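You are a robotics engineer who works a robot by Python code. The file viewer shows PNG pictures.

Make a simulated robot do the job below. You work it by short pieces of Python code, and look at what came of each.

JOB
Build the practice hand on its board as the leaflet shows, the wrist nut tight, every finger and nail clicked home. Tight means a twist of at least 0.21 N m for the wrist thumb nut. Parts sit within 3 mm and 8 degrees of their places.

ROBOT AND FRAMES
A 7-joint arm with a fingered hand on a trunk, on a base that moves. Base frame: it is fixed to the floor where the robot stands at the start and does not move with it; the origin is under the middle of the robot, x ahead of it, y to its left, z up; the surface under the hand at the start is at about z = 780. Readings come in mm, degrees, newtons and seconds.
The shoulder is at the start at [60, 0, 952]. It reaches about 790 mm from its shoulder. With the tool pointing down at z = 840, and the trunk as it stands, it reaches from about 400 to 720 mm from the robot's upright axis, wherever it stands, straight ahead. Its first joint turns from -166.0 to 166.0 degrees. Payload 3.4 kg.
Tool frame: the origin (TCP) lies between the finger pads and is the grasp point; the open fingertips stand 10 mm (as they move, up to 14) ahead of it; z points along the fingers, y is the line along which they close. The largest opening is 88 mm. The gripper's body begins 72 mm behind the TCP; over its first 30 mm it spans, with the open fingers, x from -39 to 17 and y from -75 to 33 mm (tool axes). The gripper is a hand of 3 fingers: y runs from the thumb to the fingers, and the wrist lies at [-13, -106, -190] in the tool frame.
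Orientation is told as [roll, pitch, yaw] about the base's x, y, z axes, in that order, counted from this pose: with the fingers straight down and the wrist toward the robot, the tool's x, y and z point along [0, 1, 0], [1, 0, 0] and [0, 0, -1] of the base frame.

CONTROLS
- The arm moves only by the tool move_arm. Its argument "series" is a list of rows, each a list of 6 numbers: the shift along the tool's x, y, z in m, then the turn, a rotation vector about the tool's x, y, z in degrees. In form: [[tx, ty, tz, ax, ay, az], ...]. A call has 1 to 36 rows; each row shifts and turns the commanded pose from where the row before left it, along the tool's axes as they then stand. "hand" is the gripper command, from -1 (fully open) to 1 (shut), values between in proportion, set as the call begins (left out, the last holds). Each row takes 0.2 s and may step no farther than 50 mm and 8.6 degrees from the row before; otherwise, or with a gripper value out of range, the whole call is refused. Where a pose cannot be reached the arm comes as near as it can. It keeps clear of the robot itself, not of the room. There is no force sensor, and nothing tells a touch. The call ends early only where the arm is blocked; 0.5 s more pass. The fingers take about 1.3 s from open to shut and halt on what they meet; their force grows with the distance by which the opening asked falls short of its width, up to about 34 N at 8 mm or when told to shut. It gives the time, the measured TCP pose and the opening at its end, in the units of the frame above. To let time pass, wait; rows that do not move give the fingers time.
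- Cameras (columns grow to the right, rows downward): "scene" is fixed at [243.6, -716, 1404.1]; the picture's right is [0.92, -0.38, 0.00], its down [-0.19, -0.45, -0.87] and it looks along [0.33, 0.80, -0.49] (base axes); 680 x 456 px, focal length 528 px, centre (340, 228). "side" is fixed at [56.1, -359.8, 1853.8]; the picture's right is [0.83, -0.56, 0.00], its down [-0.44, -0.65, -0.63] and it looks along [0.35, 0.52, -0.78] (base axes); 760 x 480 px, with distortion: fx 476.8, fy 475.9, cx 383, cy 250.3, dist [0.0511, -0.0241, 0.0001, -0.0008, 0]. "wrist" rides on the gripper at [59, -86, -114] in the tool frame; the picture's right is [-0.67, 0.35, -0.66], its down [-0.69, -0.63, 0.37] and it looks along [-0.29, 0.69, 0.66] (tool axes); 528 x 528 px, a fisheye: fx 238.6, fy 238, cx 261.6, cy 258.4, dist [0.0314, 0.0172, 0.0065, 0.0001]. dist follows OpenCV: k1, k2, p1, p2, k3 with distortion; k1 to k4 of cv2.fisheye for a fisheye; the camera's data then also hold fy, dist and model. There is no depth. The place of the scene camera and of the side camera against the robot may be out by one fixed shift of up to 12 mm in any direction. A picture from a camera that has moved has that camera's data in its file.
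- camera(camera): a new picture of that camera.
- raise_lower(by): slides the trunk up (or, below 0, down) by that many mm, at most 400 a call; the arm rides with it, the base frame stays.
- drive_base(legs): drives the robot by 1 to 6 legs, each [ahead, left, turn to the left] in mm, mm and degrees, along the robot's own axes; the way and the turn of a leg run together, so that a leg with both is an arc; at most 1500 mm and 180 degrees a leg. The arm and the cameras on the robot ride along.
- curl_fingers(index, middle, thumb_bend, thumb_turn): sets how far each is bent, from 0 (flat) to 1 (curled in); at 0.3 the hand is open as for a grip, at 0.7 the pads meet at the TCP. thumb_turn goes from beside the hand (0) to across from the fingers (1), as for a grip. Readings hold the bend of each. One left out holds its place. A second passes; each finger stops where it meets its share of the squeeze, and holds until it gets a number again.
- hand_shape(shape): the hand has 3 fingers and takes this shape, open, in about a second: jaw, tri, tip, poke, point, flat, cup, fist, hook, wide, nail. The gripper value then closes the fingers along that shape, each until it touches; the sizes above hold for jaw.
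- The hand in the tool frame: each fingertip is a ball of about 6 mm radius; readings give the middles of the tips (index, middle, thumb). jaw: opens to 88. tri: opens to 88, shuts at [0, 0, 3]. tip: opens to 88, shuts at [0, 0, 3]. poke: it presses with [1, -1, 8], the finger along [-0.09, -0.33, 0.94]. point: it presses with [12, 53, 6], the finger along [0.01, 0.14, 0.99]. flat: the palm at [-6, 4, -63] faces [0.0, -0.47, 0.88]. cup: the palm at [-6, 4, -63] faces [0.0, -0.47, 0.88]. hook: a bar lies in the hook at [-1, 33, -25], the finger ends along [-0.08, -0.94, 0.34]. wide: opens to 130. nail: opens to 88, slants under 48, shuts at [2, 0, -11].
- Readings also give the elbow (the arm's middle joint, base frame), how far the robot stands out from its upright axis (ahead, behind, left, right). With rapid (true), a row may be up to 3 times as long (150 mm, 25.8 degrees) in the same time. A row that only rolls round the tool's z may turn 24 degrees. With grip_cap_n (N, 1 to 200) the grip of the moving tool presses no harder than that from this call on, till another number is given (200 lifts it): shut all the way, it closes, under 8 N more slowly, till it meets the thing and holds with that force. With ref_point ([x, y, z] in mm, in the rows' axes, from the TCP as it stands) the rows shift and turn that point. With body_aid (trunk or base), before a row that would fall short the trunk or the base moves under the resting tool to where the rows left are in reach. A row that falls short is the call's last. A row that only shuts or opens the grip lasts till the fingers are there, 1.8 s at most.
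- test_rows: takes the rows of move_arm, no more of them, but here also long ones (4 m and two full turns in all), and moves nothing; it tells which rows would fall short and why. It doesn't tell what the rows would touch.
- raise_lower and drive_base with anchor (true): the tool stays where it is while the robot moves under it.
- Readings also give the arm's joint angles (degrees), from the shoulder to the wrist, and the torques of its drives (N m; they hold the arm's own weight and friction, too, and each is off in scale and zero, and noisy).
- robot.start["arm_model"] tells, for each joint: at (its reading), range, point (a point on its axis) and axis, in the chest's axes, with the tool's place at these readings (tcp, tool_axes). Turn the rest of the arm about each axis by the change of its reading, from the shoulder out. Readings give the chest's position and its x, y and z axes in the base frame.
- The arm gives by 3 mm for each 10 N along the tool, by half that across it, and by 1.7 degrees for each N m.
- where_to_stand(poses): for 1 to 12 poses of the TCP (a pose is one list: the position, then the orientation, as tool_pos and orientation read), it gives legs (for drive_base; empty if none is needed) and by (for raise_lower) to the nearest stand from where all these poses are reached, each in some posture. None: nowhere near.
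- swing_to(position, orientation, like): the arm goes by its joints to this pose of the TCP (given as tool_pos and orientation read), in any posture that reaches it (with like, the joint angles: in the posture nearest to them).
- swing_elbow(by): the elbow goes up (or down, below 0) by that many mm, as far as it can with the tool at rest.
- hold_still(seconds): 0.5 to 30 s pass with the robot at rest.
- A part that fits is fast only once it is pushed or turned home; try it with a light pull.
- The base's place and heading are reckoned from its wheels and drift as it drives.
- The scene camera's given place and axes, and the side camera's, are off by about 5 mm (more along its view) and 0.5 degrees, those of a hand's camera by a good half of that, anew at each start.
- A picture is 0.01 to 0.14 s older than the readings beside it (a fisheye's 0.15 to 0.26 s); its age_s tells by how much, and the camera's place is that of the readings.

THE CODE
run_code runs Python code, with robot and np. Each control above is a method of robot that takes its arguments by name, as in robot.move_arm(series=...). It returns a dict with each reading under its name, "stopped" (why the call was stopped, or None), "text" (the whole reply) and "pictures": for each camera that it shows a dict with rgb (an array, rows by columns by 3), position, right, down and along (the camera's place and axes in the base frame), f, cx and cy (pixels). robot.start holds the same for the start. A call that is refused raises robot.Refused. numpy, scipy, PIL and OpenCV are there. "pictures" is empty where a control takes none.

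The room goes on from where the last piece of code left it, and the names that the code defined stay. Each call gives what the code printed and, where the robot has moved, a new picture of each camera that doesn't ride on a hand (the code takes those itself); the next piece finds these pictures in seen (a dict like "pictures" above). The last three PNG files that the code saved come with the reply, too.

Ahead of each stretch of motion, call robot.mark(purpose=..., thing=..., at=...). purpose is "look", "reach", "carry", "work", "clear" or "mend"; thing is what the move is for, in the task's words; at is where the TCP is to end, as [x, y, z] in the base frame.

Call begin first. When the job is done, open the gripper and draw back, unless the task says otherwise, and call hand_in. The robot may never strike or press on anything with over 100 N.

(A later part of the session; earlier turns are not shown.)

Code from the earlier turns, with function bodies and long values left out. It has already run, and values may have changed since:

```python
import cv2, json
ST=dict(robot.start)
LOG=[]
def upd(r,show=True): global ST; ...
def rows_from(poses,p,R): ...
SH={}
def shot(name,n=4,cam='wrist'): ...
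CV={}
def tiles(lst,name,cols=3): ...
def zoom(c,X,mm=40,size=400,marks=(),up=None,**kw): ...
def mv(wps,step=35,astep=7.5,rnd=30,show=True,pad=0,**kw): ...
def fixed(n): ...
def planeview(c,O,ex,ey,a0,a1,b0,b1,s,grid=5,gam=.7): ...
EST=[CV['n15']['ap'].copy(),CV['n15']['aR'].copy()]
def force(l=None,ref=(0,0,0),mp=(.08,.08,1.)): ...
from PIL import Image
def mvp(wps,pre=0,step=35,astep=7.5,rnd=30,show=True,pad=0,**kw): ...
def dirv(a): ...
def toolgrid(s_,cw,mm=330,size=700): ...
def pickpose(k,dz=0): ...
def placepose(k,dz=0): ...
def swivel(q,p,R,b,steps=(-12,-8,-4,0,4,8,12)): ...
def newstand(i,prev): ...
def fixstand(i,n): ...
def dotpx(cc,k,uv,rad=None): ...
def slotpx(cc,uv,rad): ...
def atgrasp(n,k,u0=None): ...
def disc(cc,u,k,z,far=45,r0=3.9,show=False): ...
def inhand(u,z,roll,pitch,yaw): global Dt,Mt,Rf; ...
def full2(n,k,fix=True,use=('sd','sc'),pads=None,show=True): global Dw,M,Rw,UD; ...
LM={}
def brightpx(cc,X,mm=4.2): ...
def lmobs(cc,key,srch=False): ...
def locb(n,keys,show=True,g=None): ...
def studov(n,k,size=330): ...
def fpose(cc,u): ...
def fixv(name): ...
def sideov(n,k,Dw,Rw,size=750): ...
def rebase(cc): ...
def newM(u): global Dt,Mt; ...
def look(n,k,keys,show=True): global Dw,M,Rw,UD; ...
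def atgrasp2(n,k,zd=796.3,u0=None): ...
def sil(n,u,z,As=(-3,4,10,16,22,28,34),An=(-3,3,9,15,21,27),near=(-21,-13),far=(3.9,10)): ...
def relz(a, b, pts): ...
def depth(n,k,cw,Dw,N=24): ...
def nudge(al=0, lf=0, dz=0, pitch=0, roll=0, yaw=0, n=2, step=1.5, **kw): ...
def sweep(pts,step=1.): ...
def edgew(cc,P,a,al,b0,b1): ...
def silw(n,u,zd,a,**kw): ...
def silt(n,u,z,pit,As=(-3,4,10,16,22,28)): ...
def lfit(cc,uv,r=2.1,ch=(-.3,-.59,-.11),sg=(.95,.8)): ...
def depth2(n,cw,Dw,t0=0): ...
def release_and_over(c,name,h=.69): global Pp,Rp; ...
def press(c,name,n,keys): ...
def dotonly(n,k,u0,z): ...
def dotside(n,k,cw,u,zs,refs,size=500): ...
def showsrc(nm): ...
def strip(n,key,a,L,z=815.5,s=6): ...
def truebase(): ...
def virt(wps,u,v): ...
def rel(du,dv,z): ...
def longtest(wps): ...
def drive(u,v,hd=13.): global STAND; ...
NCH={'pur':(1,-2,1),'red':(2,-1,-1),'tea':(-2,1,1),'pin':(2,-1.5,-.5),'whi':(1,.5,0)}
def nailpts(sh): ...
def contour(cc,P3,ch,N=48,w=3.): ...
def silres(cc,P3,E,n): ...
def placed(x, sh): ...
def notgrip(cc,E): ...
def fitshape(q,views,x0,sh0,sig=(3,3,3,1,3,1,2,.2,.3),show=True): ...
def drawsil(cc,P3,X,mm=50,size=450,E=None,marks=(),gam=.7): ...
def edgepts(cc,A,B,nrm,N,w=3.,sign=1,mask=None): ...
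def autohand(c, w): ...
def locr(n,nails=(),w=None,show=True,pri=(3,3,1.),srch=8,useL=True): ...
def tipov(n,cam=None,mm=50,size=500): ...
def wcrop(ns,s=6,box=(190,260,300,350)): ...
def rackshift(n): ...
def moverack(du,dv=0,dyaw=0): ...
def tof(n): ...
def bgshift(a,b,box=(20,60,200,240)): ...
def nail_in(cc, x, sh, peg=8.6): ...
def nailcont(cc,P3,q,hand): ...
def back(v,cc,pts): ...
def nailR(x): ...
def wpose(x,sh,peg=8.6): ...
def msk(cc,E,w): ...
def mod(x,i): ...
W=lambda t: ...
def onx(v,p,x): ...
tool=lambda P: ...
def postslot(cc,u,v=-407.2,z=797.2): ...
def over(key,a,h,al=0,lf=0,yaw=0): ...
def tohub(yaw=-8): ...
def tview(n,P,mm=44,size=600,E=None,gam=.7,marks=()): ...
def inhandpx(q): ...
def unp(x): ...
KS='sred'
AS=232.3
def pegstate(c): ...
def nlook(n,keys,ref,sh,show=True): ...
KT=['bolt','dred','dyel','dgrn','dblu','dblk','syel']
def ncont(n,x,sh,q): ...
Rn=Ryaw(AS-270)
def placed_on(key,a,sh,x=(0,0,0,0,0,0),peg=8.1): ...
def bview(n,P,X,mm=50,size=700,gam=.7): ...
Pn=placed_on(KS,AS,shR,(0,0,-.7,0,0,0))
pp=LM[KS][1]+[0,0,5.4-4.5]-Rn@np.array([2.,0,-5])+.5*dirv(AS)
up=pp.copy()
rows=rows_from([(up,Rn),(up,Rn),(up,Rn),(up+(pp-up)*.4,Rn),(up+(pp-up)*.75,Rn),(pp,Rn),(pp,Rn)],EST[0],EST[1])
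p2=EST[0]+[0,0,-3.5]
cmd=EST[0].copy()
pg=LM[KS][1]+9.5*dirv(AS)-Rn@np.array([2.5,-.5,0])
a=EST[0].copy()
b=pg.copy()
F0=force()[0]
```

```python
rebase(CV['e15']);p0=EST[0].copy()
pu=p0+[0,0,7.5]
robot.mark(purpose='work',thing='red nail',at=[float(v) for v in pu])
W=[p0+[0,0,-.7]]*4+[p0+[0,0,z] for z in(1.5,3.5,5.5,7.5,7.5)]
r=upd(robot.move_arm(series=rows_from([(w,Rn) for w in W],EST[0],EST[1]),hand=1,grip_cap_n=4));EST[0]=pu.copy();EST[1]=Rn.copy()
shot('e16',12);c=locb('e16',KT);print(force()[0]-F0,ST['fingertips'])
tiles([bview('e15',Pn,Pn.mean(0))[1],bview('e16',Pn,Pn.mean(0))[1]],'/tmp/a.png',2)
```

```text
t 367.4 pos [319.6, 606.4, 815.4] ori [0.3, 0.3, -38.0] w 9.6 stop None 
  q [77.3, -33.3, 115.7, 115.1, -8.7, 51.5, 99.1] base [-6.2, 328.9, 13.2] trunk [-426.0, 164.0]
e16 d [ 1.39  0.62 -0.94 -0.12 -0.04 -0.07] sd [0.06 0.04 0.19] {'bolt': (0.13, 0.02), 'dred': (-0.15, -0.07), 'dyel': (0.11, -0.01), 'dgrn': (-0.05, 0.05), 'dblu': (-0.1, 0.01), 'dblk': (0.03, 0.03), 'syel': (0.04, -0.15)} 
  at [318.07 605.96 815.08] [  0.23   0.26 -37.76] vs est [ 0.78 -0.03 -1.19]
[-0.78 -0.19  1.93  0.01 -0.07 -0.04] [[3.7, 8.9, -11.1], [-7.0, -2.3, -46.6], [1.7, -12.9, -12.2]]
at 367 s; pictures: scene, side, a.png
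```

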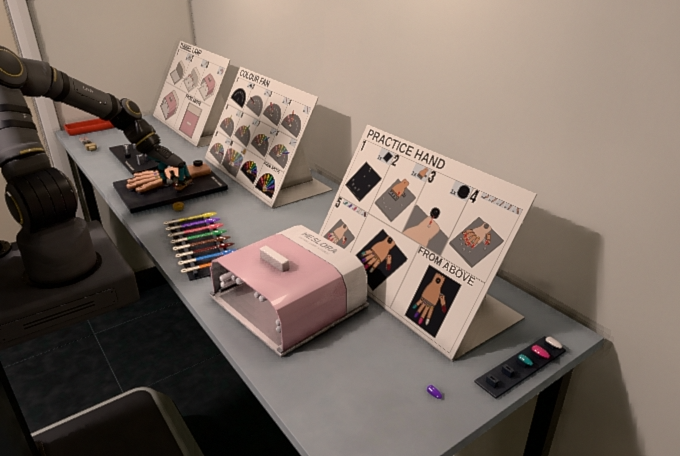

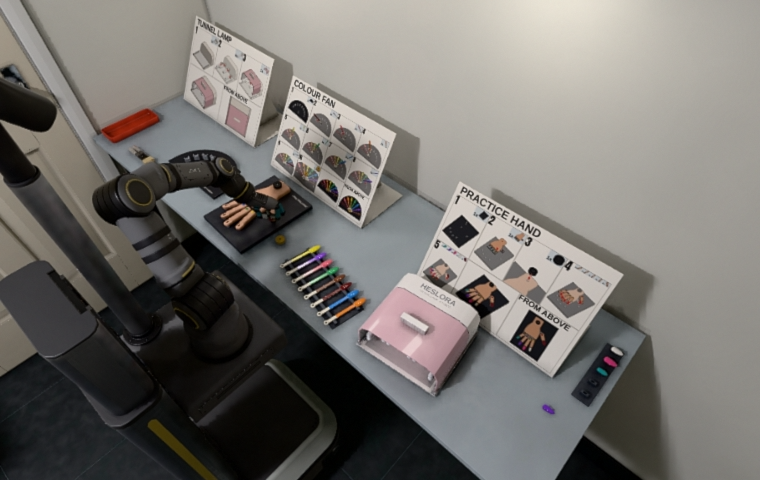

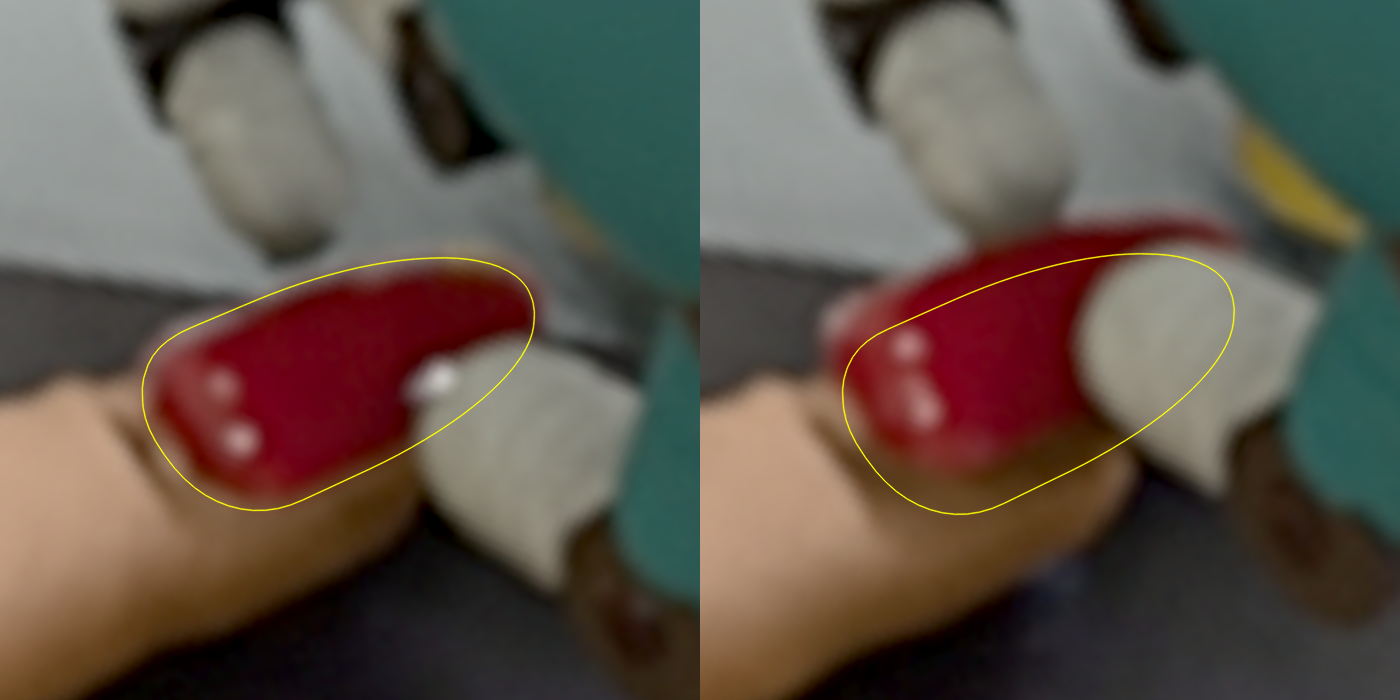

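```python
rebase(CV['e16'])
pd=np.array([317.7,605.98,809.6])
robot.mark(purpose='mend',thing='red nail',at=[float(v) for v in pd])
r=mv([(pd,Rn)],step=2.5,pad=1)
shot('e17',12);c=locb('e17',KT);print(force()[0]-F0,ST['fingertips'])
tiles([bview('e15',Pn,Pn.mean(0))[1],bview('e17',Pn,Pn.mean(0))[1]],'/tmp/a.png',2)
```

```text
t 368.6 pos [319.8, 606.1, 811.7] ori [-0.2, 0.2, -38.0] w 9.6 stop None 
  q [78.1, -34.3, 116.6, 114.9, -8.1, 51.3, 98.9] base [-6.2, 328.9, 13.2] trunk [-426.0, 164.0]
e17 d [ 0.09  0.19 -0.13  0.15 -0.14 -0.2 ] sd [0.06 0.04 0.18] {'bolt': (0.03, 0.02), 'dred': (-0.11, -0.07), 'dyel': (0.08, 0.05), 'dgrn': (-0.06, 0.04), 'dblu': (-0.04, 0.01), 'dblk': (0.06, -0.04), 'syel': (0.1, -0.04)} 
  at [317.43 605.3  811.04] [ -0.05   0.21 -37.78] vs est [-0.27 -0.68  1.44]
[-0.64  0.98  1.06 -0.01  0.01 -0.01] [[3.7, 8.9, -11.1], [-7.0, -2.3, -46.6], [1.7, -12.9, -12.2]]
at 369 s; pictures: scene, side, a.png
```

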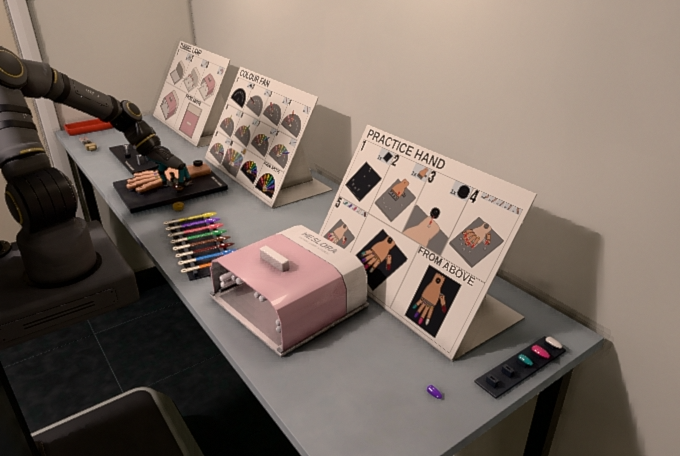

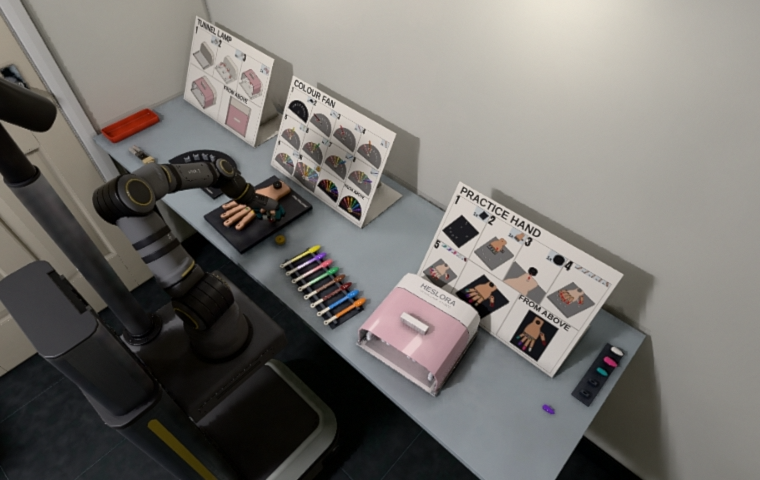

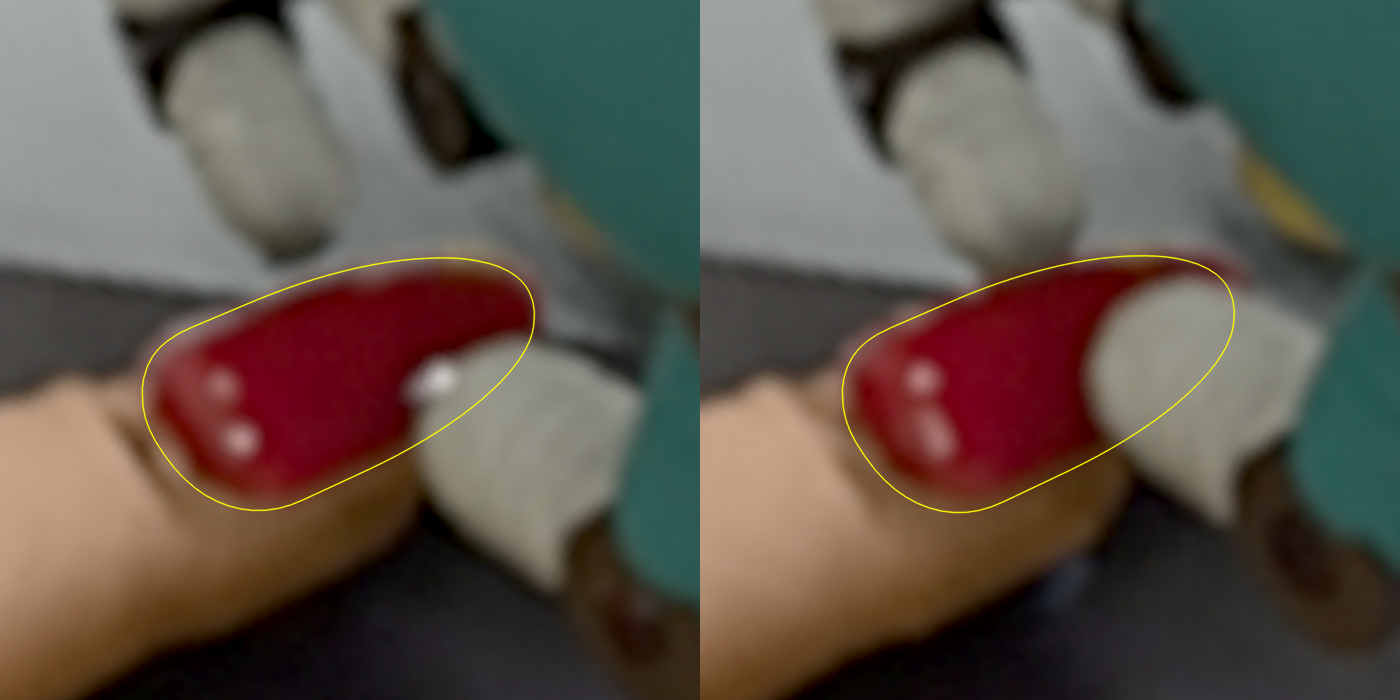

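```python
for i,l in enumerate(LOG):
    if 'joint torques' not in l: continue
    w=force(l)[0]
    if l['time_s']>60 and (abs(w[2]+0)>5 ): print(i,l['time_s'],l['tool_pos'],l['orientation'],'w',l['width'],'F',np.round(w[:3],1))
print([k for k in SH.keys()])
```

```text
79 185.3 [337.3, 633.8, 821.7] [0.5, -3.6, -37.6] w 17.7 F [ 2.5  1.6 -5.4]
82 189.3 [337.4, 634.0, 816.1] [-2.1, -4.0, -38.3] w 19.3 F [ 2.8 -0.9 -8.5]
83 190.6 [337.2, 634.5, 815.6] [-2.1, -4.1, -38.6] w 18.8 F [  2.   -0.5 -14. ]
85 192.7 [337.3, 633.7, 817.4] [-2.3, -3.7, -38.5] w 17.2 F [2.  1.2 5.4]
92 207.1 [256.8, 728.0, 816.1] [-1.8, -1.5, -104.3] w 15.5 F [-3.  -0.9 -7.1]
93 208.0 [257.0, 727.0, 814.4] [-1.7, -1.4, -104.3] w 14.6 F [ -1.9  -2.6 -13. ]
110 238.6 [269.9, 699.7, 829.7] [0.2, -0.3, -89.2] w 0.0 F [ -1.5   0.6 -12.2]
111 239.2 [269.9, 699.6, 829.6] [0.3, -0.3, -89.2] w 0.0 F [ -1.9  -0.2 -17.7]
123 262.9 [270.1, 677.7, 829.1] [-0.4, -0.2, -79.2] w 0.0 F [  0.3  -0.6 -20.1]
134 283.0 [280.9, 657.6, 829.6] [0.1, -0.1, -69.4] w 0.0 F [ -2.2   0.5 -18.8]
168 337.5 [722.5, -253.7, 790.5] [-0.1, -1.0, 13.3] w 26.6 F [ 0.2 -0.3 -5.1]
183 362.7 [328.0, 615.3, 814.8] [0.0, -0.2, -38.1] w 0.1 F [ 0.4 -0.7 -6. ]
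184 363.6 [328.1, 615.2, 814.4] [0.1, -0.3, -38.1] w 0.1 F [  0.9  -1.2 -13.2]
['w0', 'sc0', 'sd0', 'w1', 'w2', 'sc1', 'sd1', 'w3', 'w4', 'w5', 'sc5', 'w5b', 'b0', 'sc6', 'sd6', 'b1', 'sc7', 'sd7', 'b2', 'sc8', 'sd8', 'b3', 'b4', 'sc9', 'sd9', 'b5', 'sc10', 'sd10', 'b6', 'sc11', 'sd11', 'b7', 'b8', 'b9', 'sc12', 'sd12', 'b10', 'sc13', 'sd13', 'n0', 'n1', 'n2', 'sc14', 'sd14', 'n3', 'sc15', 'sd15', 'n4', 'sc16', 'n5', 'sc17', 'n6', 'n7', 'n8', 'sc18', 'n9', 'sc19', 'sc_a', 'sd_a', 'n10', 'n11', 'q0', 'q1', 'q2', 'n12', 'n13', 'sc20', 'n14s', 'n14', 'n15s', 'n15', 'q3', 'q4', 'q5', 'q6', 'sc_b', 'sd_b', 'q7', 'n16', 'n17', 'n18', 'n19', 'n20', 'sc_c', 'sd_c', 'n21', 'sc21', 'sd21', 'n22', 'n23', 'n24', 'n25', 'sd25', 'n26', 'n27', 'n28', 'sc_d', 'sd_d', 'scA', 'sdA', 'wA', 'n29', 'n30', 't0', 'sdB', 'scB', 't1', 't2', 't3', 't4', 't5', 'sc5t', 'sd5t', 't6', 'sct6', 'sdt6', 't7', 'sct7', 'sdt7', 't8', 'sct8', 'sdt8', 't9', 'sct9', 'sdt9', 't10', 'sct10', 'sdt10', 't11', 'sct11', 'sdt11', 't12', 'f0', 'k0', 'k1', 'k2', 'sck2', 'sdk2', 'k3', 'sck3', 'sdk3', 'k4', 'sck4', 'sdk4', 'k5', 'sck5', 'sdk5', 'k6', 'sck6', 'sdk6', 'k7', 'r0', 'r1', 'r2', 'scr2', 'sdr2', 'r3', 'scr3', 'sdr3', 'r4', 'scr4', 'sdr4', 'r5', 'scr5', 'sdr5', 'r6', 'scr6', 'sdr6', 'r7', 'scr7', 'sdr7', 'r8', 'scr8', 'sdr8', 'r9', 'scr9', 'sdr9', 'r10', 'scr10', 'sdr10', 'r11', 'r12', 'r13', 'g0', 'g1', 'g2', 'g3', 'scg3', 'sdg3', 'g4', 'scg4', 'sdg4', 'g5', 'scg5', 'sdg5', 'g6', 'scg6', 'sdg6', 'g7', 'scg7', 'sdg7', 'g8', 'g9', 'y0', 'y1', 'y2', 'scy2', 'sdy2', 'y3', 'scy3', 'sdy3', 'y4', 'scy4', 'sdy4', 'y5', 'scy5', 'sdy5', 'y6', 'scy6', 'sdy6', 'y7', 'y8', 'scy8', 'sdy8', 'y9', 'y10', 'y11', 'scN', 'sdN', 'y12', 'scB0', 'sdB0', 'p0', 'p1', 'p2', 'scp2', 'p3', 'scp3', 'sdp3', 'p4', 'scp4', 'p5', 'scp5', 'sdp5',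 'p6', 'scp6', 'p7', 'scp7', 'p8', 'scp8', 'p9', 'scp9', 'p10', 'scp10', 'p11', 'scp11', 'p12', 'scp12', 'p13', 'scp13', 'p14', 'scp14', 'p15', 'scp15', 'p16', 'scp16', 'sdp16', 'p17', 'scp17', 'e0', 'sce0', 'e1', 'sce1', 'e2', 'sce2', 'e3', 'e4', 'sce4', 'e5', 'sce5', 'e6', 'sce6', 'e7', 'sce7', 'e8', 'sce8', 'sde8', 'e9', 'e9b', 'sce9', 'sde9', 'e10', 'e11', 'e12', 'e13', 'e14', 'e15', 'e16', 'e17']
at 369 s; pictures: none, as the robot has not moved
```

```python
ims=[]
for n in ['e9','e11','e12','e13','e14','e15','e16','e17']:
    ims.append(planeview(CV[n],LM[KS][1],dirv(AS),dirv(AS+90),-16,24,-14,20,12,grid=4,gam=.8));cv2.putText(ims[-1],n,(200,400),0,.8,(255,255,255),2)
tiles(ims,'/tmp/a.png',3)
print(NCH);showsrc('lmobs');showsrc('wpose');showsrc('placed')
```

```text
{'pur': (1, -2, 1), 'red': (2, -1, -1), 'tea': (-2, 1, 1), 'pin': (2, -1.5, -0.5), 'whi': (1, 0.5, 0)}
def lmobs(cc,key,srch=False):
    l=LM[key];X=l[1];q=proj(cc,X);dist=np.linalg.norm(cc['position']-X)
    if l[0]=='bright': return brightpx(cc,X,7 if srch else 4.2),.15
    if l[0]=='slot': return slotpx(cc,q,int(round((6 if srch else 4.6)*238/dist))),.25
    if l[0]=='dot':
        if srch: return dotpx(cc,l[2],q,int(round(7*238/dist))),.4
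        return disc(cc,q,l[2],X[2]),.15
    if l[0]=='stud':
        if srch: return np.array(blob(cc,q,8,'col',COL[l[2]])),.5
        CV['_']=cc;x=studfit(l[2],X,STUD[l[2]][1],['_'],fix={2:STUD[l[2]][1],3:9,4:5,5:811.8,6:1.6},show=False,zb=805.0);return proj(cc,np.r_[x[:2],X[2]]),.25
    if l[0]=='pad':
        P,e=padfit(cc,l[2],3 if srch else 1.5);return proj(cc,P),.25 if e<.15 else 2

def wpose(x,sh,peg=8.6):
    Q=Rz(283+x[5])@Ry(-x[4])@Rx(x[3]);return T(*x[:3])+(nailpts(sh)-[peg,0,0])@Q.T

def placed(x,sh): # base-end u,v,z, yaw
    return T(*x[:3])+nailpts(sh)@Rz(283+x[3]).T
at 369 s; pictures: a.png
```

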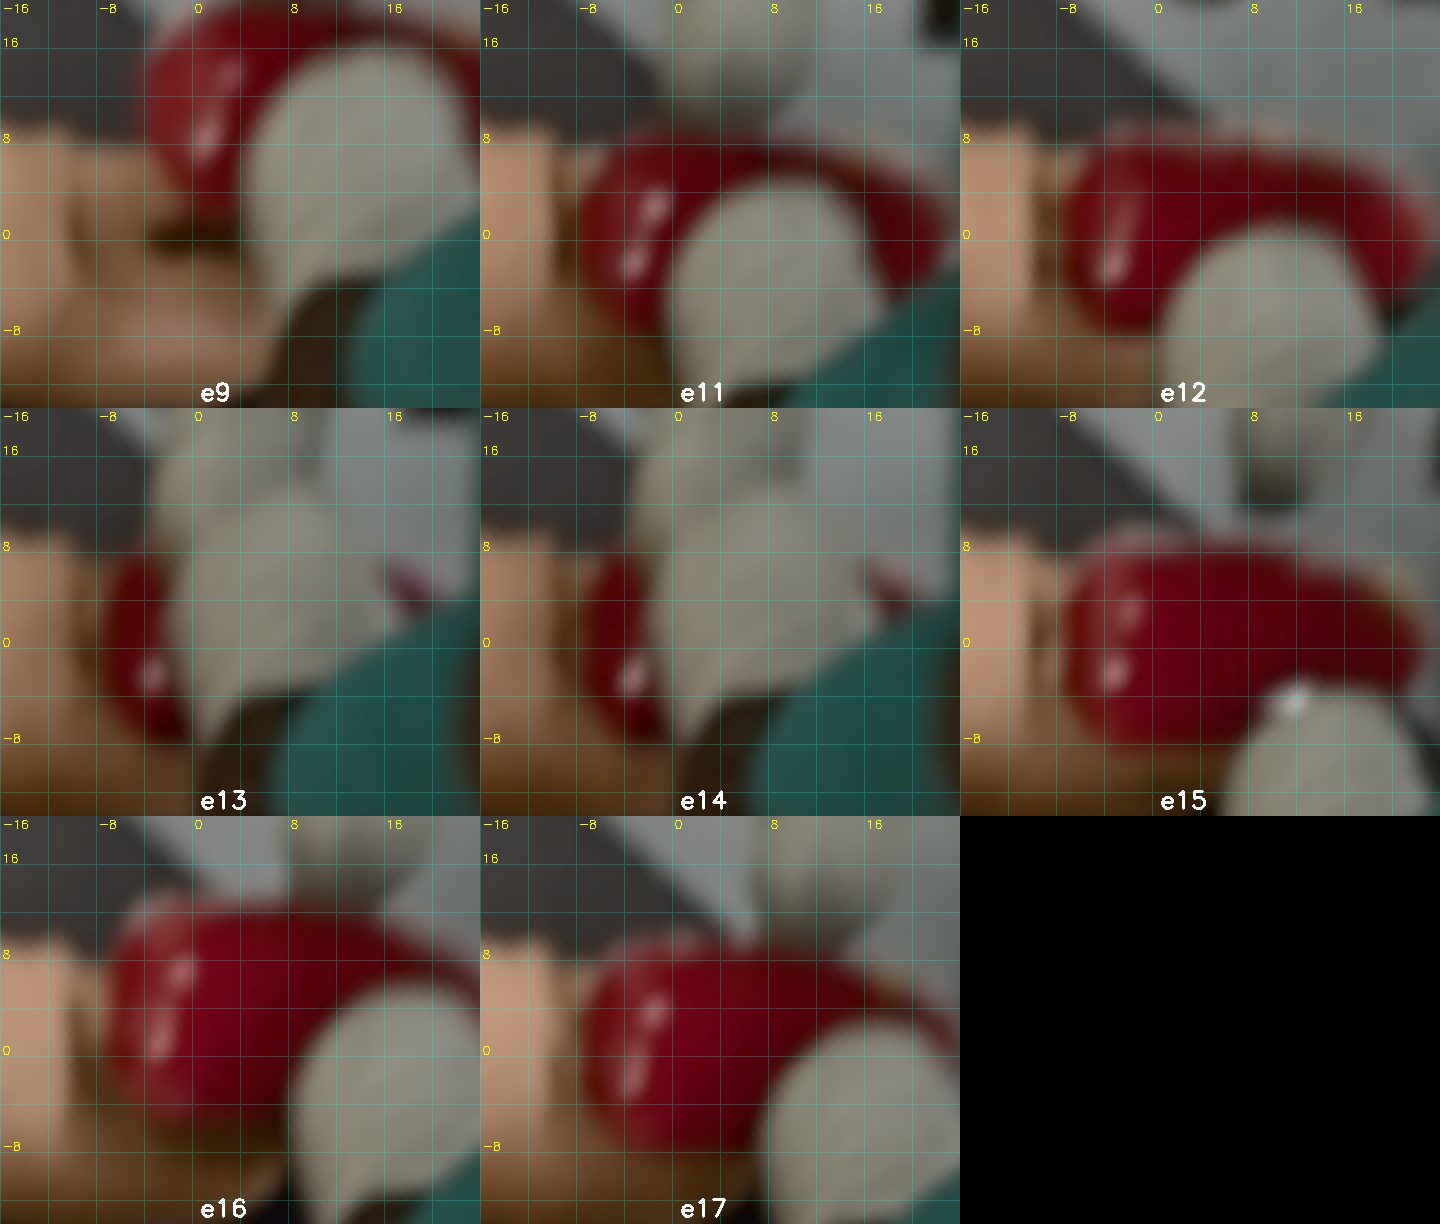

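```python
rebase(CV['e17'])
PK=np.array([1.,-1,8])
ptop=LM[KS][1]+[0,0,5.2]+.7*dirv(AS)
pa=ptop+[0,0,8]-Rn@PK
robot.mark(purpose='clear',thing='red nail',at=[float(v) for v in pa])
r=mvp([(EST[0]+[0,0,9],Rn),(pa,Rn)],pre=2,step=9,rnd=4,hand=.52)
robot.mark(purpose='reach',thing='red nail',at=[float(v) for v in pa])
r=upd(robot.hand_shape(shape='poke'));print(r['fingertips'])
shot('e18',12);c=locb('e18',KT);F0=force()[0]
tiles([bview('e15',Pn,Pn.mean(0))[1],bview('e18',Pn,Pn.mean(0))[1]],'/tmp/a.png',2)
Image.fromarray(SH['e18']['rgb']).resize((1056,1056),Image.LANCZOS).save('/tmp/b.png')
```

```text
t 371.3 pos [326.6, 615.4, 836.7] ori [-0.1, -0.3, -37.5] w 22.0 stop None 
  q [77.7, -33.3, 114.7, 111.1, -9.0, 55.2, 96.8] base [-6.2, 328.9, 13.2] trunk [-426.0, 164.0]
t 372.9 pos [326.7, 615.5, 836.9] ori [-0.1, -0.4, -37.5] w 0.2 stop None 
  q [77.6, -33.3, 114.7, 111.1, -9.0, 55.3, 96.9] base [-6.2, 328.9, 13.2] trunk [-426.0, 164.0]
[[1.4, 5.8, 3.3], [-7.9, -2.0, -35.3], [9.5, 1.4, -31.9]]
e18 d [ 0.75 -0.11 -0.13 -0.02 -0.04 -0.1 ] sd [0.08 0.06 0.19] {'bolt': (0.1, 0.05), 'dred': (-0.11, -0.1), 'dyel': (0.07, 0.0), 'dgrn': (-0.06, 0.02), 'dblu': (-0.03, 0.05), 'dblk': (0.01, 0.01), 'syel': (0.01, -0.11)} 
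  at [324.69 614.59 836.03] [ -0.07  -0.43 -37.26] vs est [ 0.12  0.75 -0.57]
at 373 s; pictures: scene, side, a.png, b.png
```

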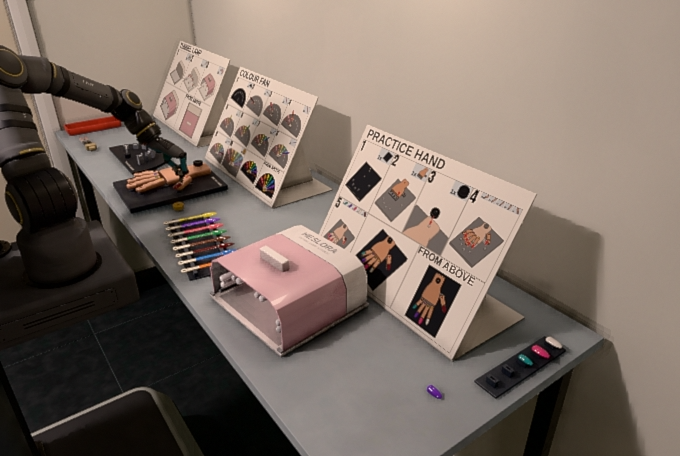

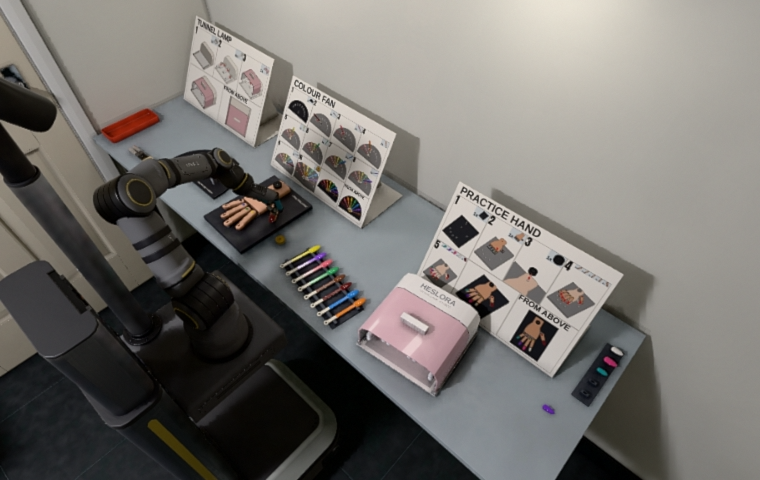

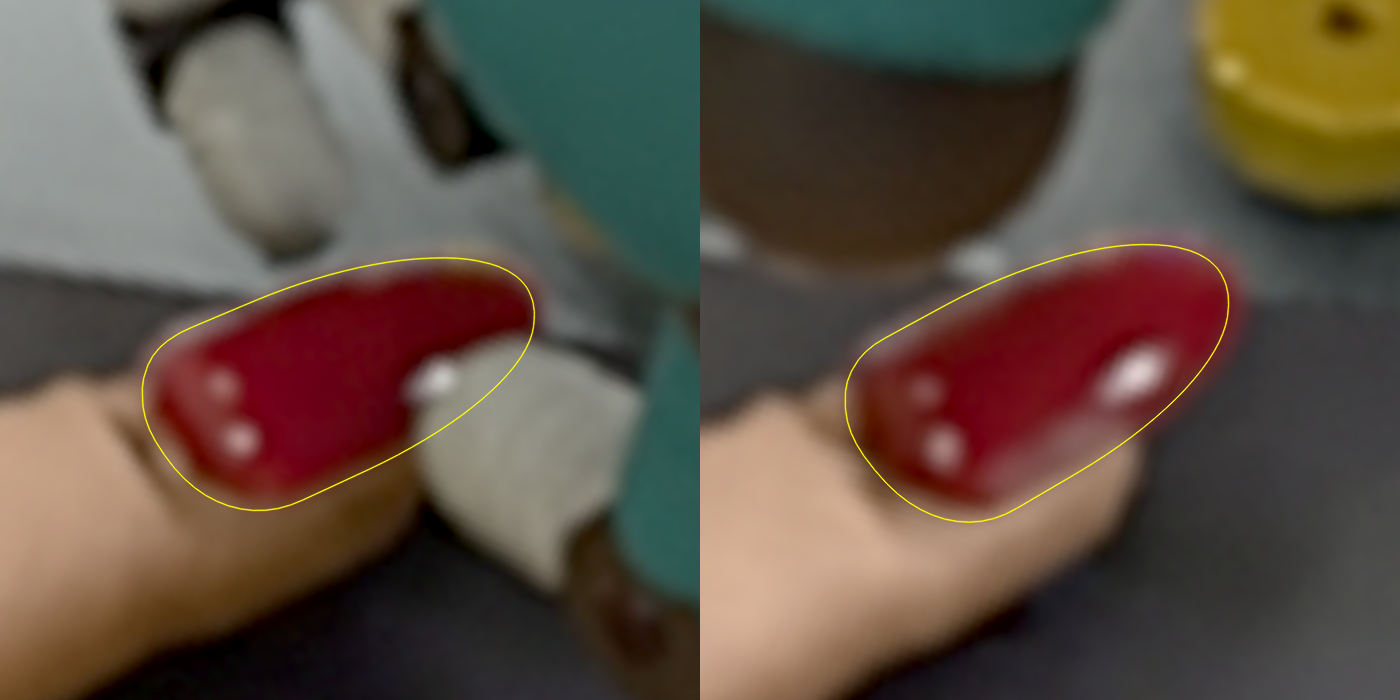

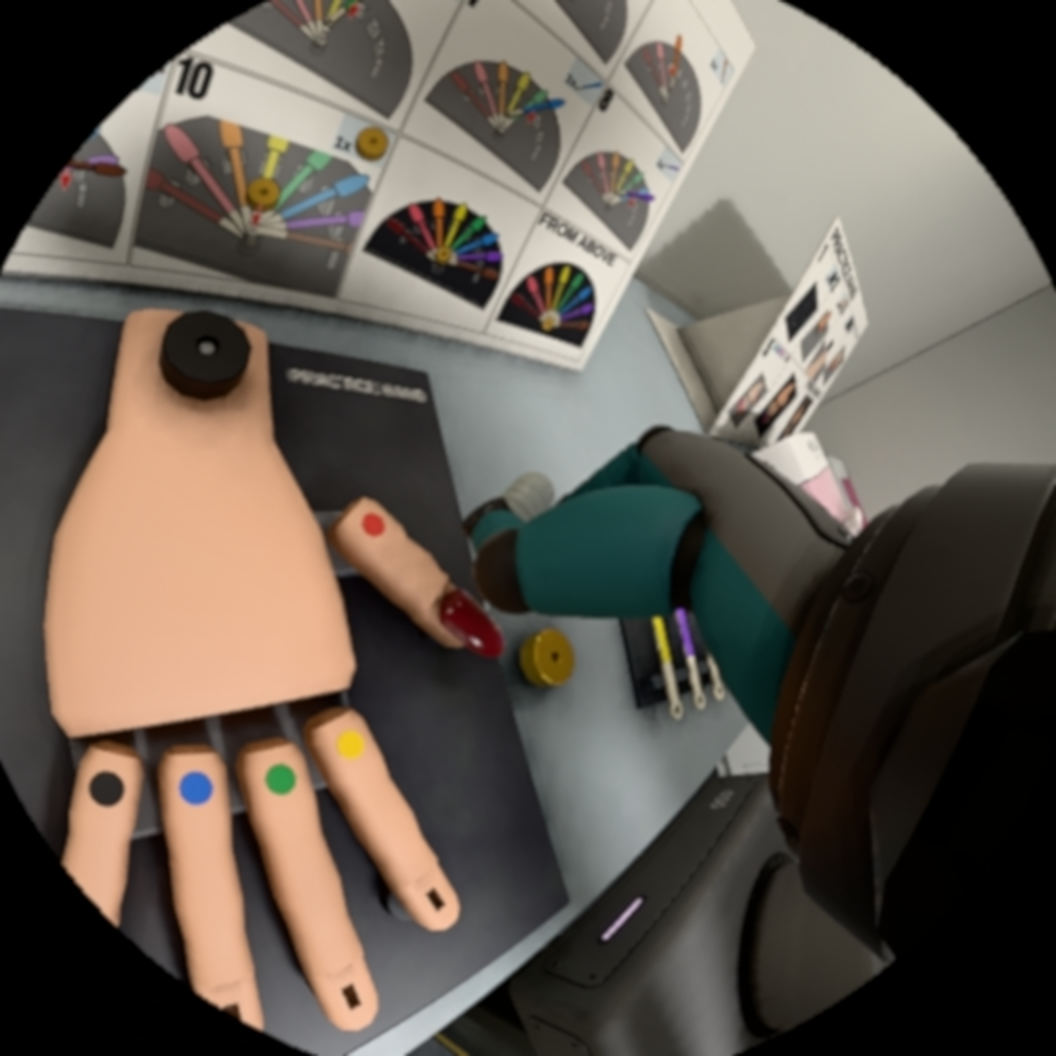

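```python
r=robot.camera(camera='wrist');print(r['text'])
print(ST['text'])
s1=shot('sce18',8,'scene');s2=shot('sde18',8,'side')
X=LM[KS][1]+[0,0,12]
tiles([zoom(fixed(s1) if callable(fixed) and False else s1,X,110,600,gam=.6)['im'],zoom(s2,X,110,600,gam=.6)['im']],'/tmp/a.png',2)
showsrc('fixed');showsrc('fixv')
```

```text
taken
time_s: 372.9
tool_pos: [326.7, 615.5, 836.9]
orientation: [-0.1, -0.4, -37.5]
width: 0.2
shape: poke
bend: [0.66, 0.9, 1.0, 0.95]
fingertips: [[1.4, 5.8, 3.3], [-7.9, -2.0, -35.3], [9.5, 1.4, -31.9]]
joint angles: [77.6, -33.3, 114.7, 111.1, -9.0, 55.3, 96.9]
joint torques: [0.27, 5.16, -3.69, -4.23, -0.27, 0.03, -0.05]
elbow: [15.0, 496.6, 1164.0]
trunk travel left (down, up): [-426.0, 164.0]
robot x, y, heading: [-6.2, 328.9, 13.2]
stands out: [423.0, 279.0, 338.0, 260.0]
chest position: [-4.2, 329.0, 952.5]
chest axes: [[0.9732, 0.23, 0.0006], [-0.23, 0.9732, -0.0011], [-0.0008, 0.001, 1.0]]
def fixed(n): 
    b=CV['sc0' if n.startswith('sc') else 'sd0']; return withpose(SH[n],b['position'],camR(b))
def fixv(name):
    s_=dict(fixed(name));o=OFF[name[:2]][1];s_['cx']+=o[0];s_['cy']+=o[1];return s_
at 373 s; pictures: a.png
```

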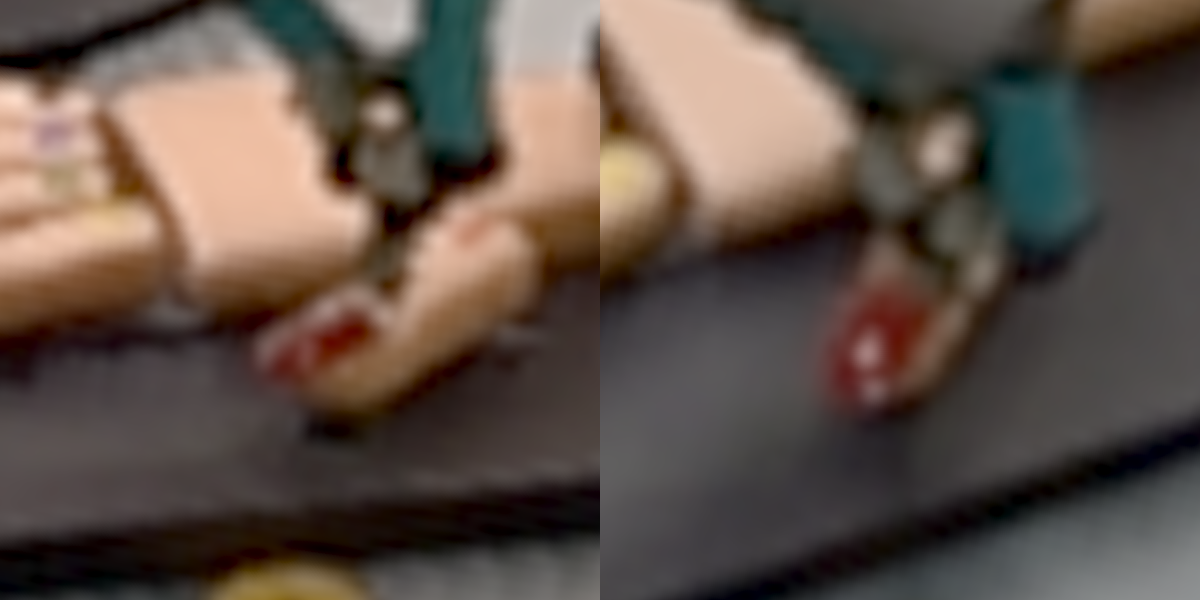

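```python
rebase(CV['e18'])
PK=np.array([1.4,5.2,9.3])
pc=ptop-Rn@PK
pp=pc+[0,0,-7]
robot.mark(purpose='work',thing='red nail',at=[float(v) for v in pp])
rows=rows_from([(pc+[0,0,4],Rn),(pc+[0,0,2],Rn),(pc+[0,0,-1],Rn),(pc+[0,0,-4],Rn),(pp,Rn),(pp,Rn)],EST[0],EST[1])
r=upd(robot.move_arm(series=rows,grip_cap_n=200));EST[0]=pp.copy();EST[1]=Rn.copy()
shot('e19',12);c=locb('e19',KT);print(force()[0]-F0,ST['fingertips'],ST['bend'])
tip=c['ap']+c['aR']@np.array(ST['fingertips'][0])-LM[KS][1];print('ball',tip@dirv(AS),tip@dirv(AS+90),tip[2])
tiles([bview('e18',Pn,Pn.mean(0))[1],bview('e19',Pn,Pn.mean(0))[1]],'/tmp/a.png',2)
```

```text
t 374.8 pos [323.4, 616.3, 828.1] ori [0.4, 0.1, -38.1] w 0.2 stop None 
  q [77.6, -34.3, 115.4, 111.7, -7.6, 54.1, 97.8] base [-6.2, 328.8, 13.2] trunk [-426.0, 164.0]
e19 d [ 0.89  0.53 -0.94 -0.04 -0.06 -0.08] sd [0.06 0.04 0.18] {'bolt': (0.01, -0.02), 'dred': (-0.13, -0.02), 'dyel': (0.19, 0.08), 'dgrn': (-0.07, 0.03), 'dblu': (-0.01, -0.03), 'dblk': (0.03, -0.03), 'syel': (0.01, -0.03)} 
  at [320.14 616.03 827.39] [  0.41   0.02 -37.86] vs est [ 0.73 -1.28  4.49]
[  0.19   1.21 -10.79  -0.08  -0.1    0.04] [[2.3, -3.2, 0.7], [-7.7, -2.7, -39.4], [4.4, -3.5, -33.5]] [0.72, 0.93, 1.0, 1.0]
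ball 0.35697075420825564 -7.033587108762165 11.3044616999058
at 375 s; pictures: scene, side, a.png
```

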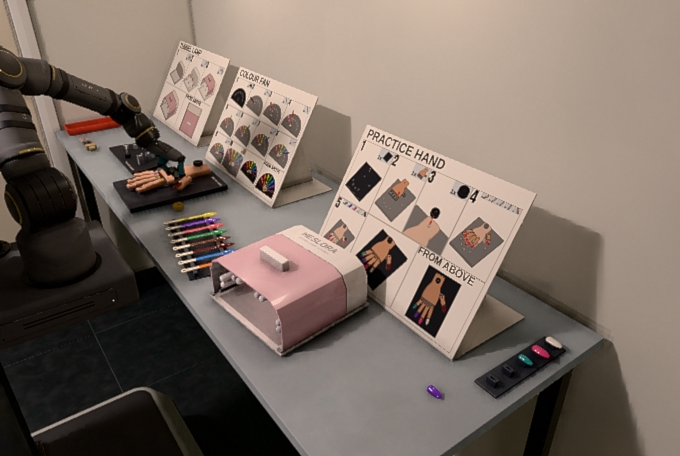

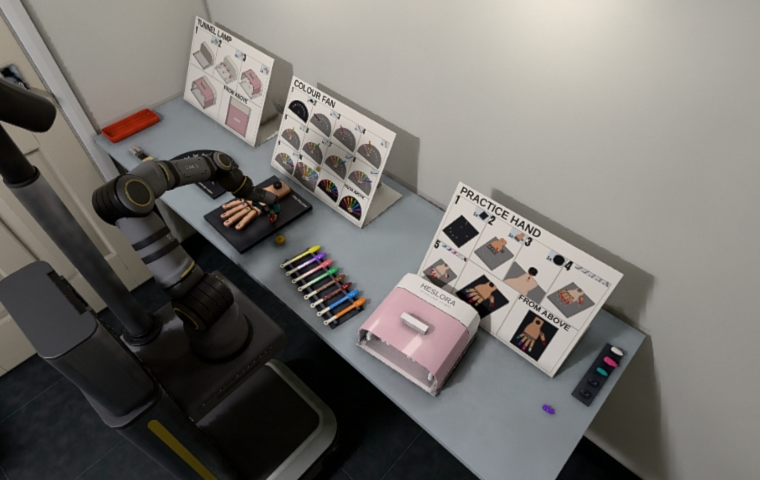

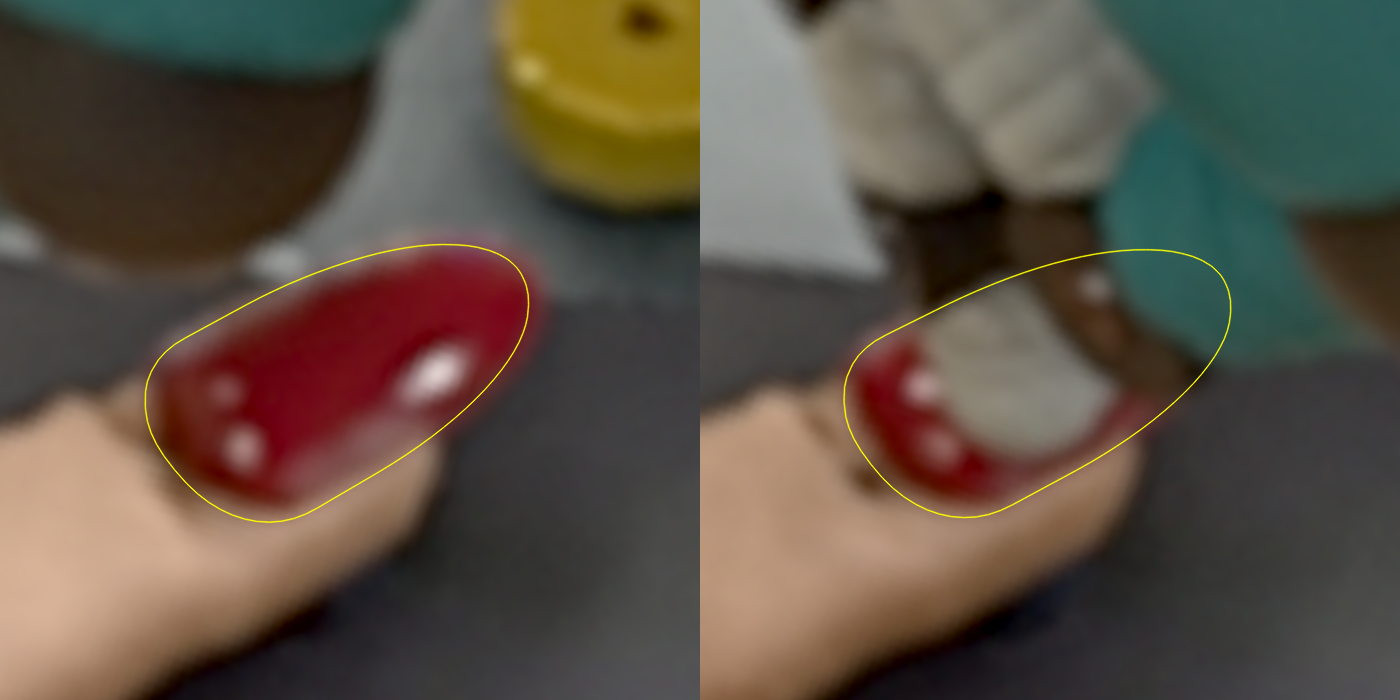

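```python
p2=EST[0]+[0,0,-7.5]+2.5*dirv(AS+90)
robot.mark(purpose='work',thing='red nail',at=[float(v) for v in p2])
r=mv([(p2,Rn)],step=3,pad=1)
shot('e20',12);c=locb('e20',KT);print(force()[0]-F0,ST['fingertips'],ST['bend'])
tip=c['ap']+c['aR']@np.array(ST['fingertips'][0])-LM[KS][1];print('ball',tip@dirv(AS),tip@dirv(AS+90),tip[2])
tiles([bview('e19',Pn,Pn.mean(0))[1],bview('e20',Pn,Pn.mean(0))[1]],'/tmp/a.png',2)
```

```text
t 376.5 pos [324.9, 615.2, 827.9] ori [0.5, 0.2, -38.0] w 0.2 stop None 
  q [78.1, -34.4, 115.4, 111.8, -7.4, 53.5, 97.5] base [-6.2, 328.8, 13.2] trunk [-426.0, 164.0]
e20 d [ 0.48 -0.02 -0.76 -0.1  -0.11 -0.14] sd [0.06 0.04 0.18] {'bolt': (0.03, -0.02), 'dred': (-0.12, 0.02), 'dyel': (0.13, -0.04), 'dgrn': (-0.02, 0.02), 'dblu': (-0.05, 0.03), 'dblk': (0.02, -0.01), 'syel': (0.0, -0.01)} 
  at [321.78 614.53 827.1 ] [  0.63   0.08 -37.81] vs est [ 0.39 -1.25 11.7 ]
[  3.19   1.15 -26.67  -0.16  -0.18   0.11] [[3.6, -5.4, 1.3], [-7.7, -2.7, -39.4], [4.4, -3.5, -33.5]] [0.73, 0.93, 1.0, 1.0]
ball -0.7713343291742603 -7.0175805380995815 10.444540489293558
at 377 s; pictures: scene, side, a.png
```

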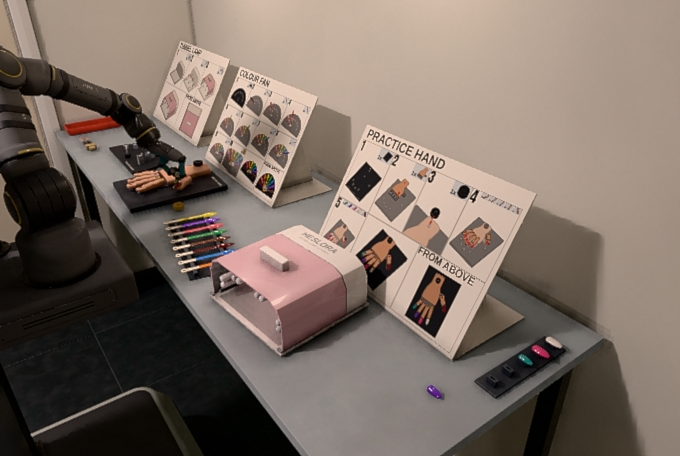

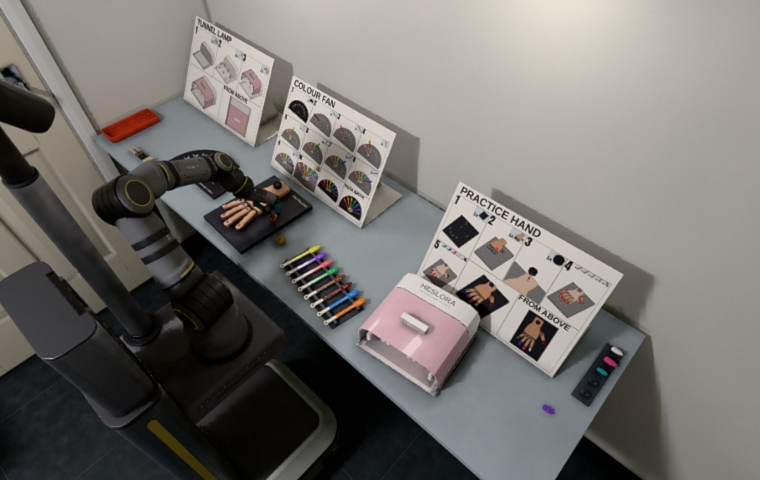

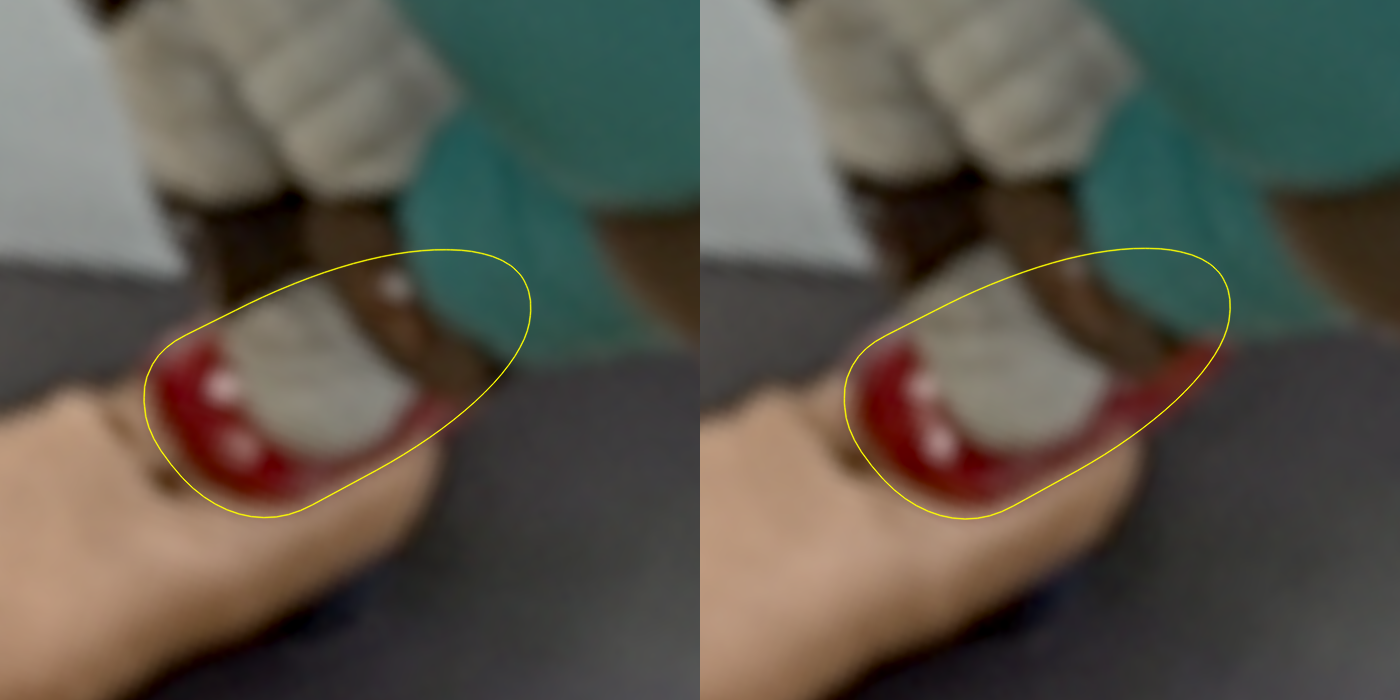

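```python
cmd=EST[0].copy();rebase(CV['e20']);EST[0][2]=cmd[2]+.3
pg=LM[KS][1]+9.5*dirv(AS)-Rn@np.array([2.5,-.5,0]);pg[2]=807.5
hi=pg.copy();hi[2]=840
robot.mark(purpose='clear',thing='red nail',at=[float(v) for v in hi])
a=EST[0].copy();a[2]=834
r=mv([(a,Rn),(hi,Rn)],step=12,rnd=4)
robot.mark(purpose='reach',thing='red nail',at=[float(v) for v in pg])
r=upd(robot.hand_shape(shape='nail'))
r=mvp([(pg,Rn)],pre=3,step=9,pad=1,hand=.58,grip_cap_n=20)
shot('e21',12);c=locb('e21',KT);F0=force()[0];print(F0,ST['fingertips'])
tiles([bview('e15',Pn,Pn.mean(0))[1],bview('e21',Pn,Pn.mean(0))[1]],'/tmp/a.png',2)
```

```text
t 378.2 pos [320.2, 607.5, 838.8] ori [-0.5, 0.4, -38.1] w 0.2 stop None 
  q [75.8, -30.9, 113.6, 112.9, -10.2, 55.9, 97.8] base [-6.1, 328.9, 13.2] trunk [-426.0, 164.0]
t 379.1 pos [320.2, 607.7, 838.7] ori [-0.4, 0.5, -38.0] w 77.6 stop None 
  q [75.8, -30.9, 113.6, 112.9, -10.2, 55.9, 97.8] base [-6.2, 328.9, 13.2] trunk [-426.0, 164.0]
t 382.6 pos [318.8, 608.1, 808.2] ori [-0.5, 0.5, -38.0] w 17.7 stop None 
  q [78.5, -35.3, 117.0, 114.5, -7.0, 51.1, 98.3] base [-6.2, 328.9, 13.2] trunk [-426.0, 164.0]
e21 d [ 1.5   0.28  0.62 -0.07 -0.11 -0.14] sd [0.06 0.04 0.18] {'bolt': (0.04, 0.0), 'dred': (-0.18, 0.01), 'dyel': (0.18, 0.1), 'dgrn': (-0.02, -0.02), 'dblu': (-0.02, 0.01), 'dblk': (-0.02, -0.03), 'syel': (-0.01, -0.19)} 
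  at [317.02 607.31 808.75] [ -0.52   0.26 -37.8 ] vs est [-0.85  1.31  1.25]
[ 0.89 -0.31 -1.99  0.01  0.02 -0.04] [[2.2, 14.7, -10.6], [-7.8, -4.5, -40.0], [2.4, -15.9, -11.4]]
at 383 s; pictures: scene, side, a.png
```

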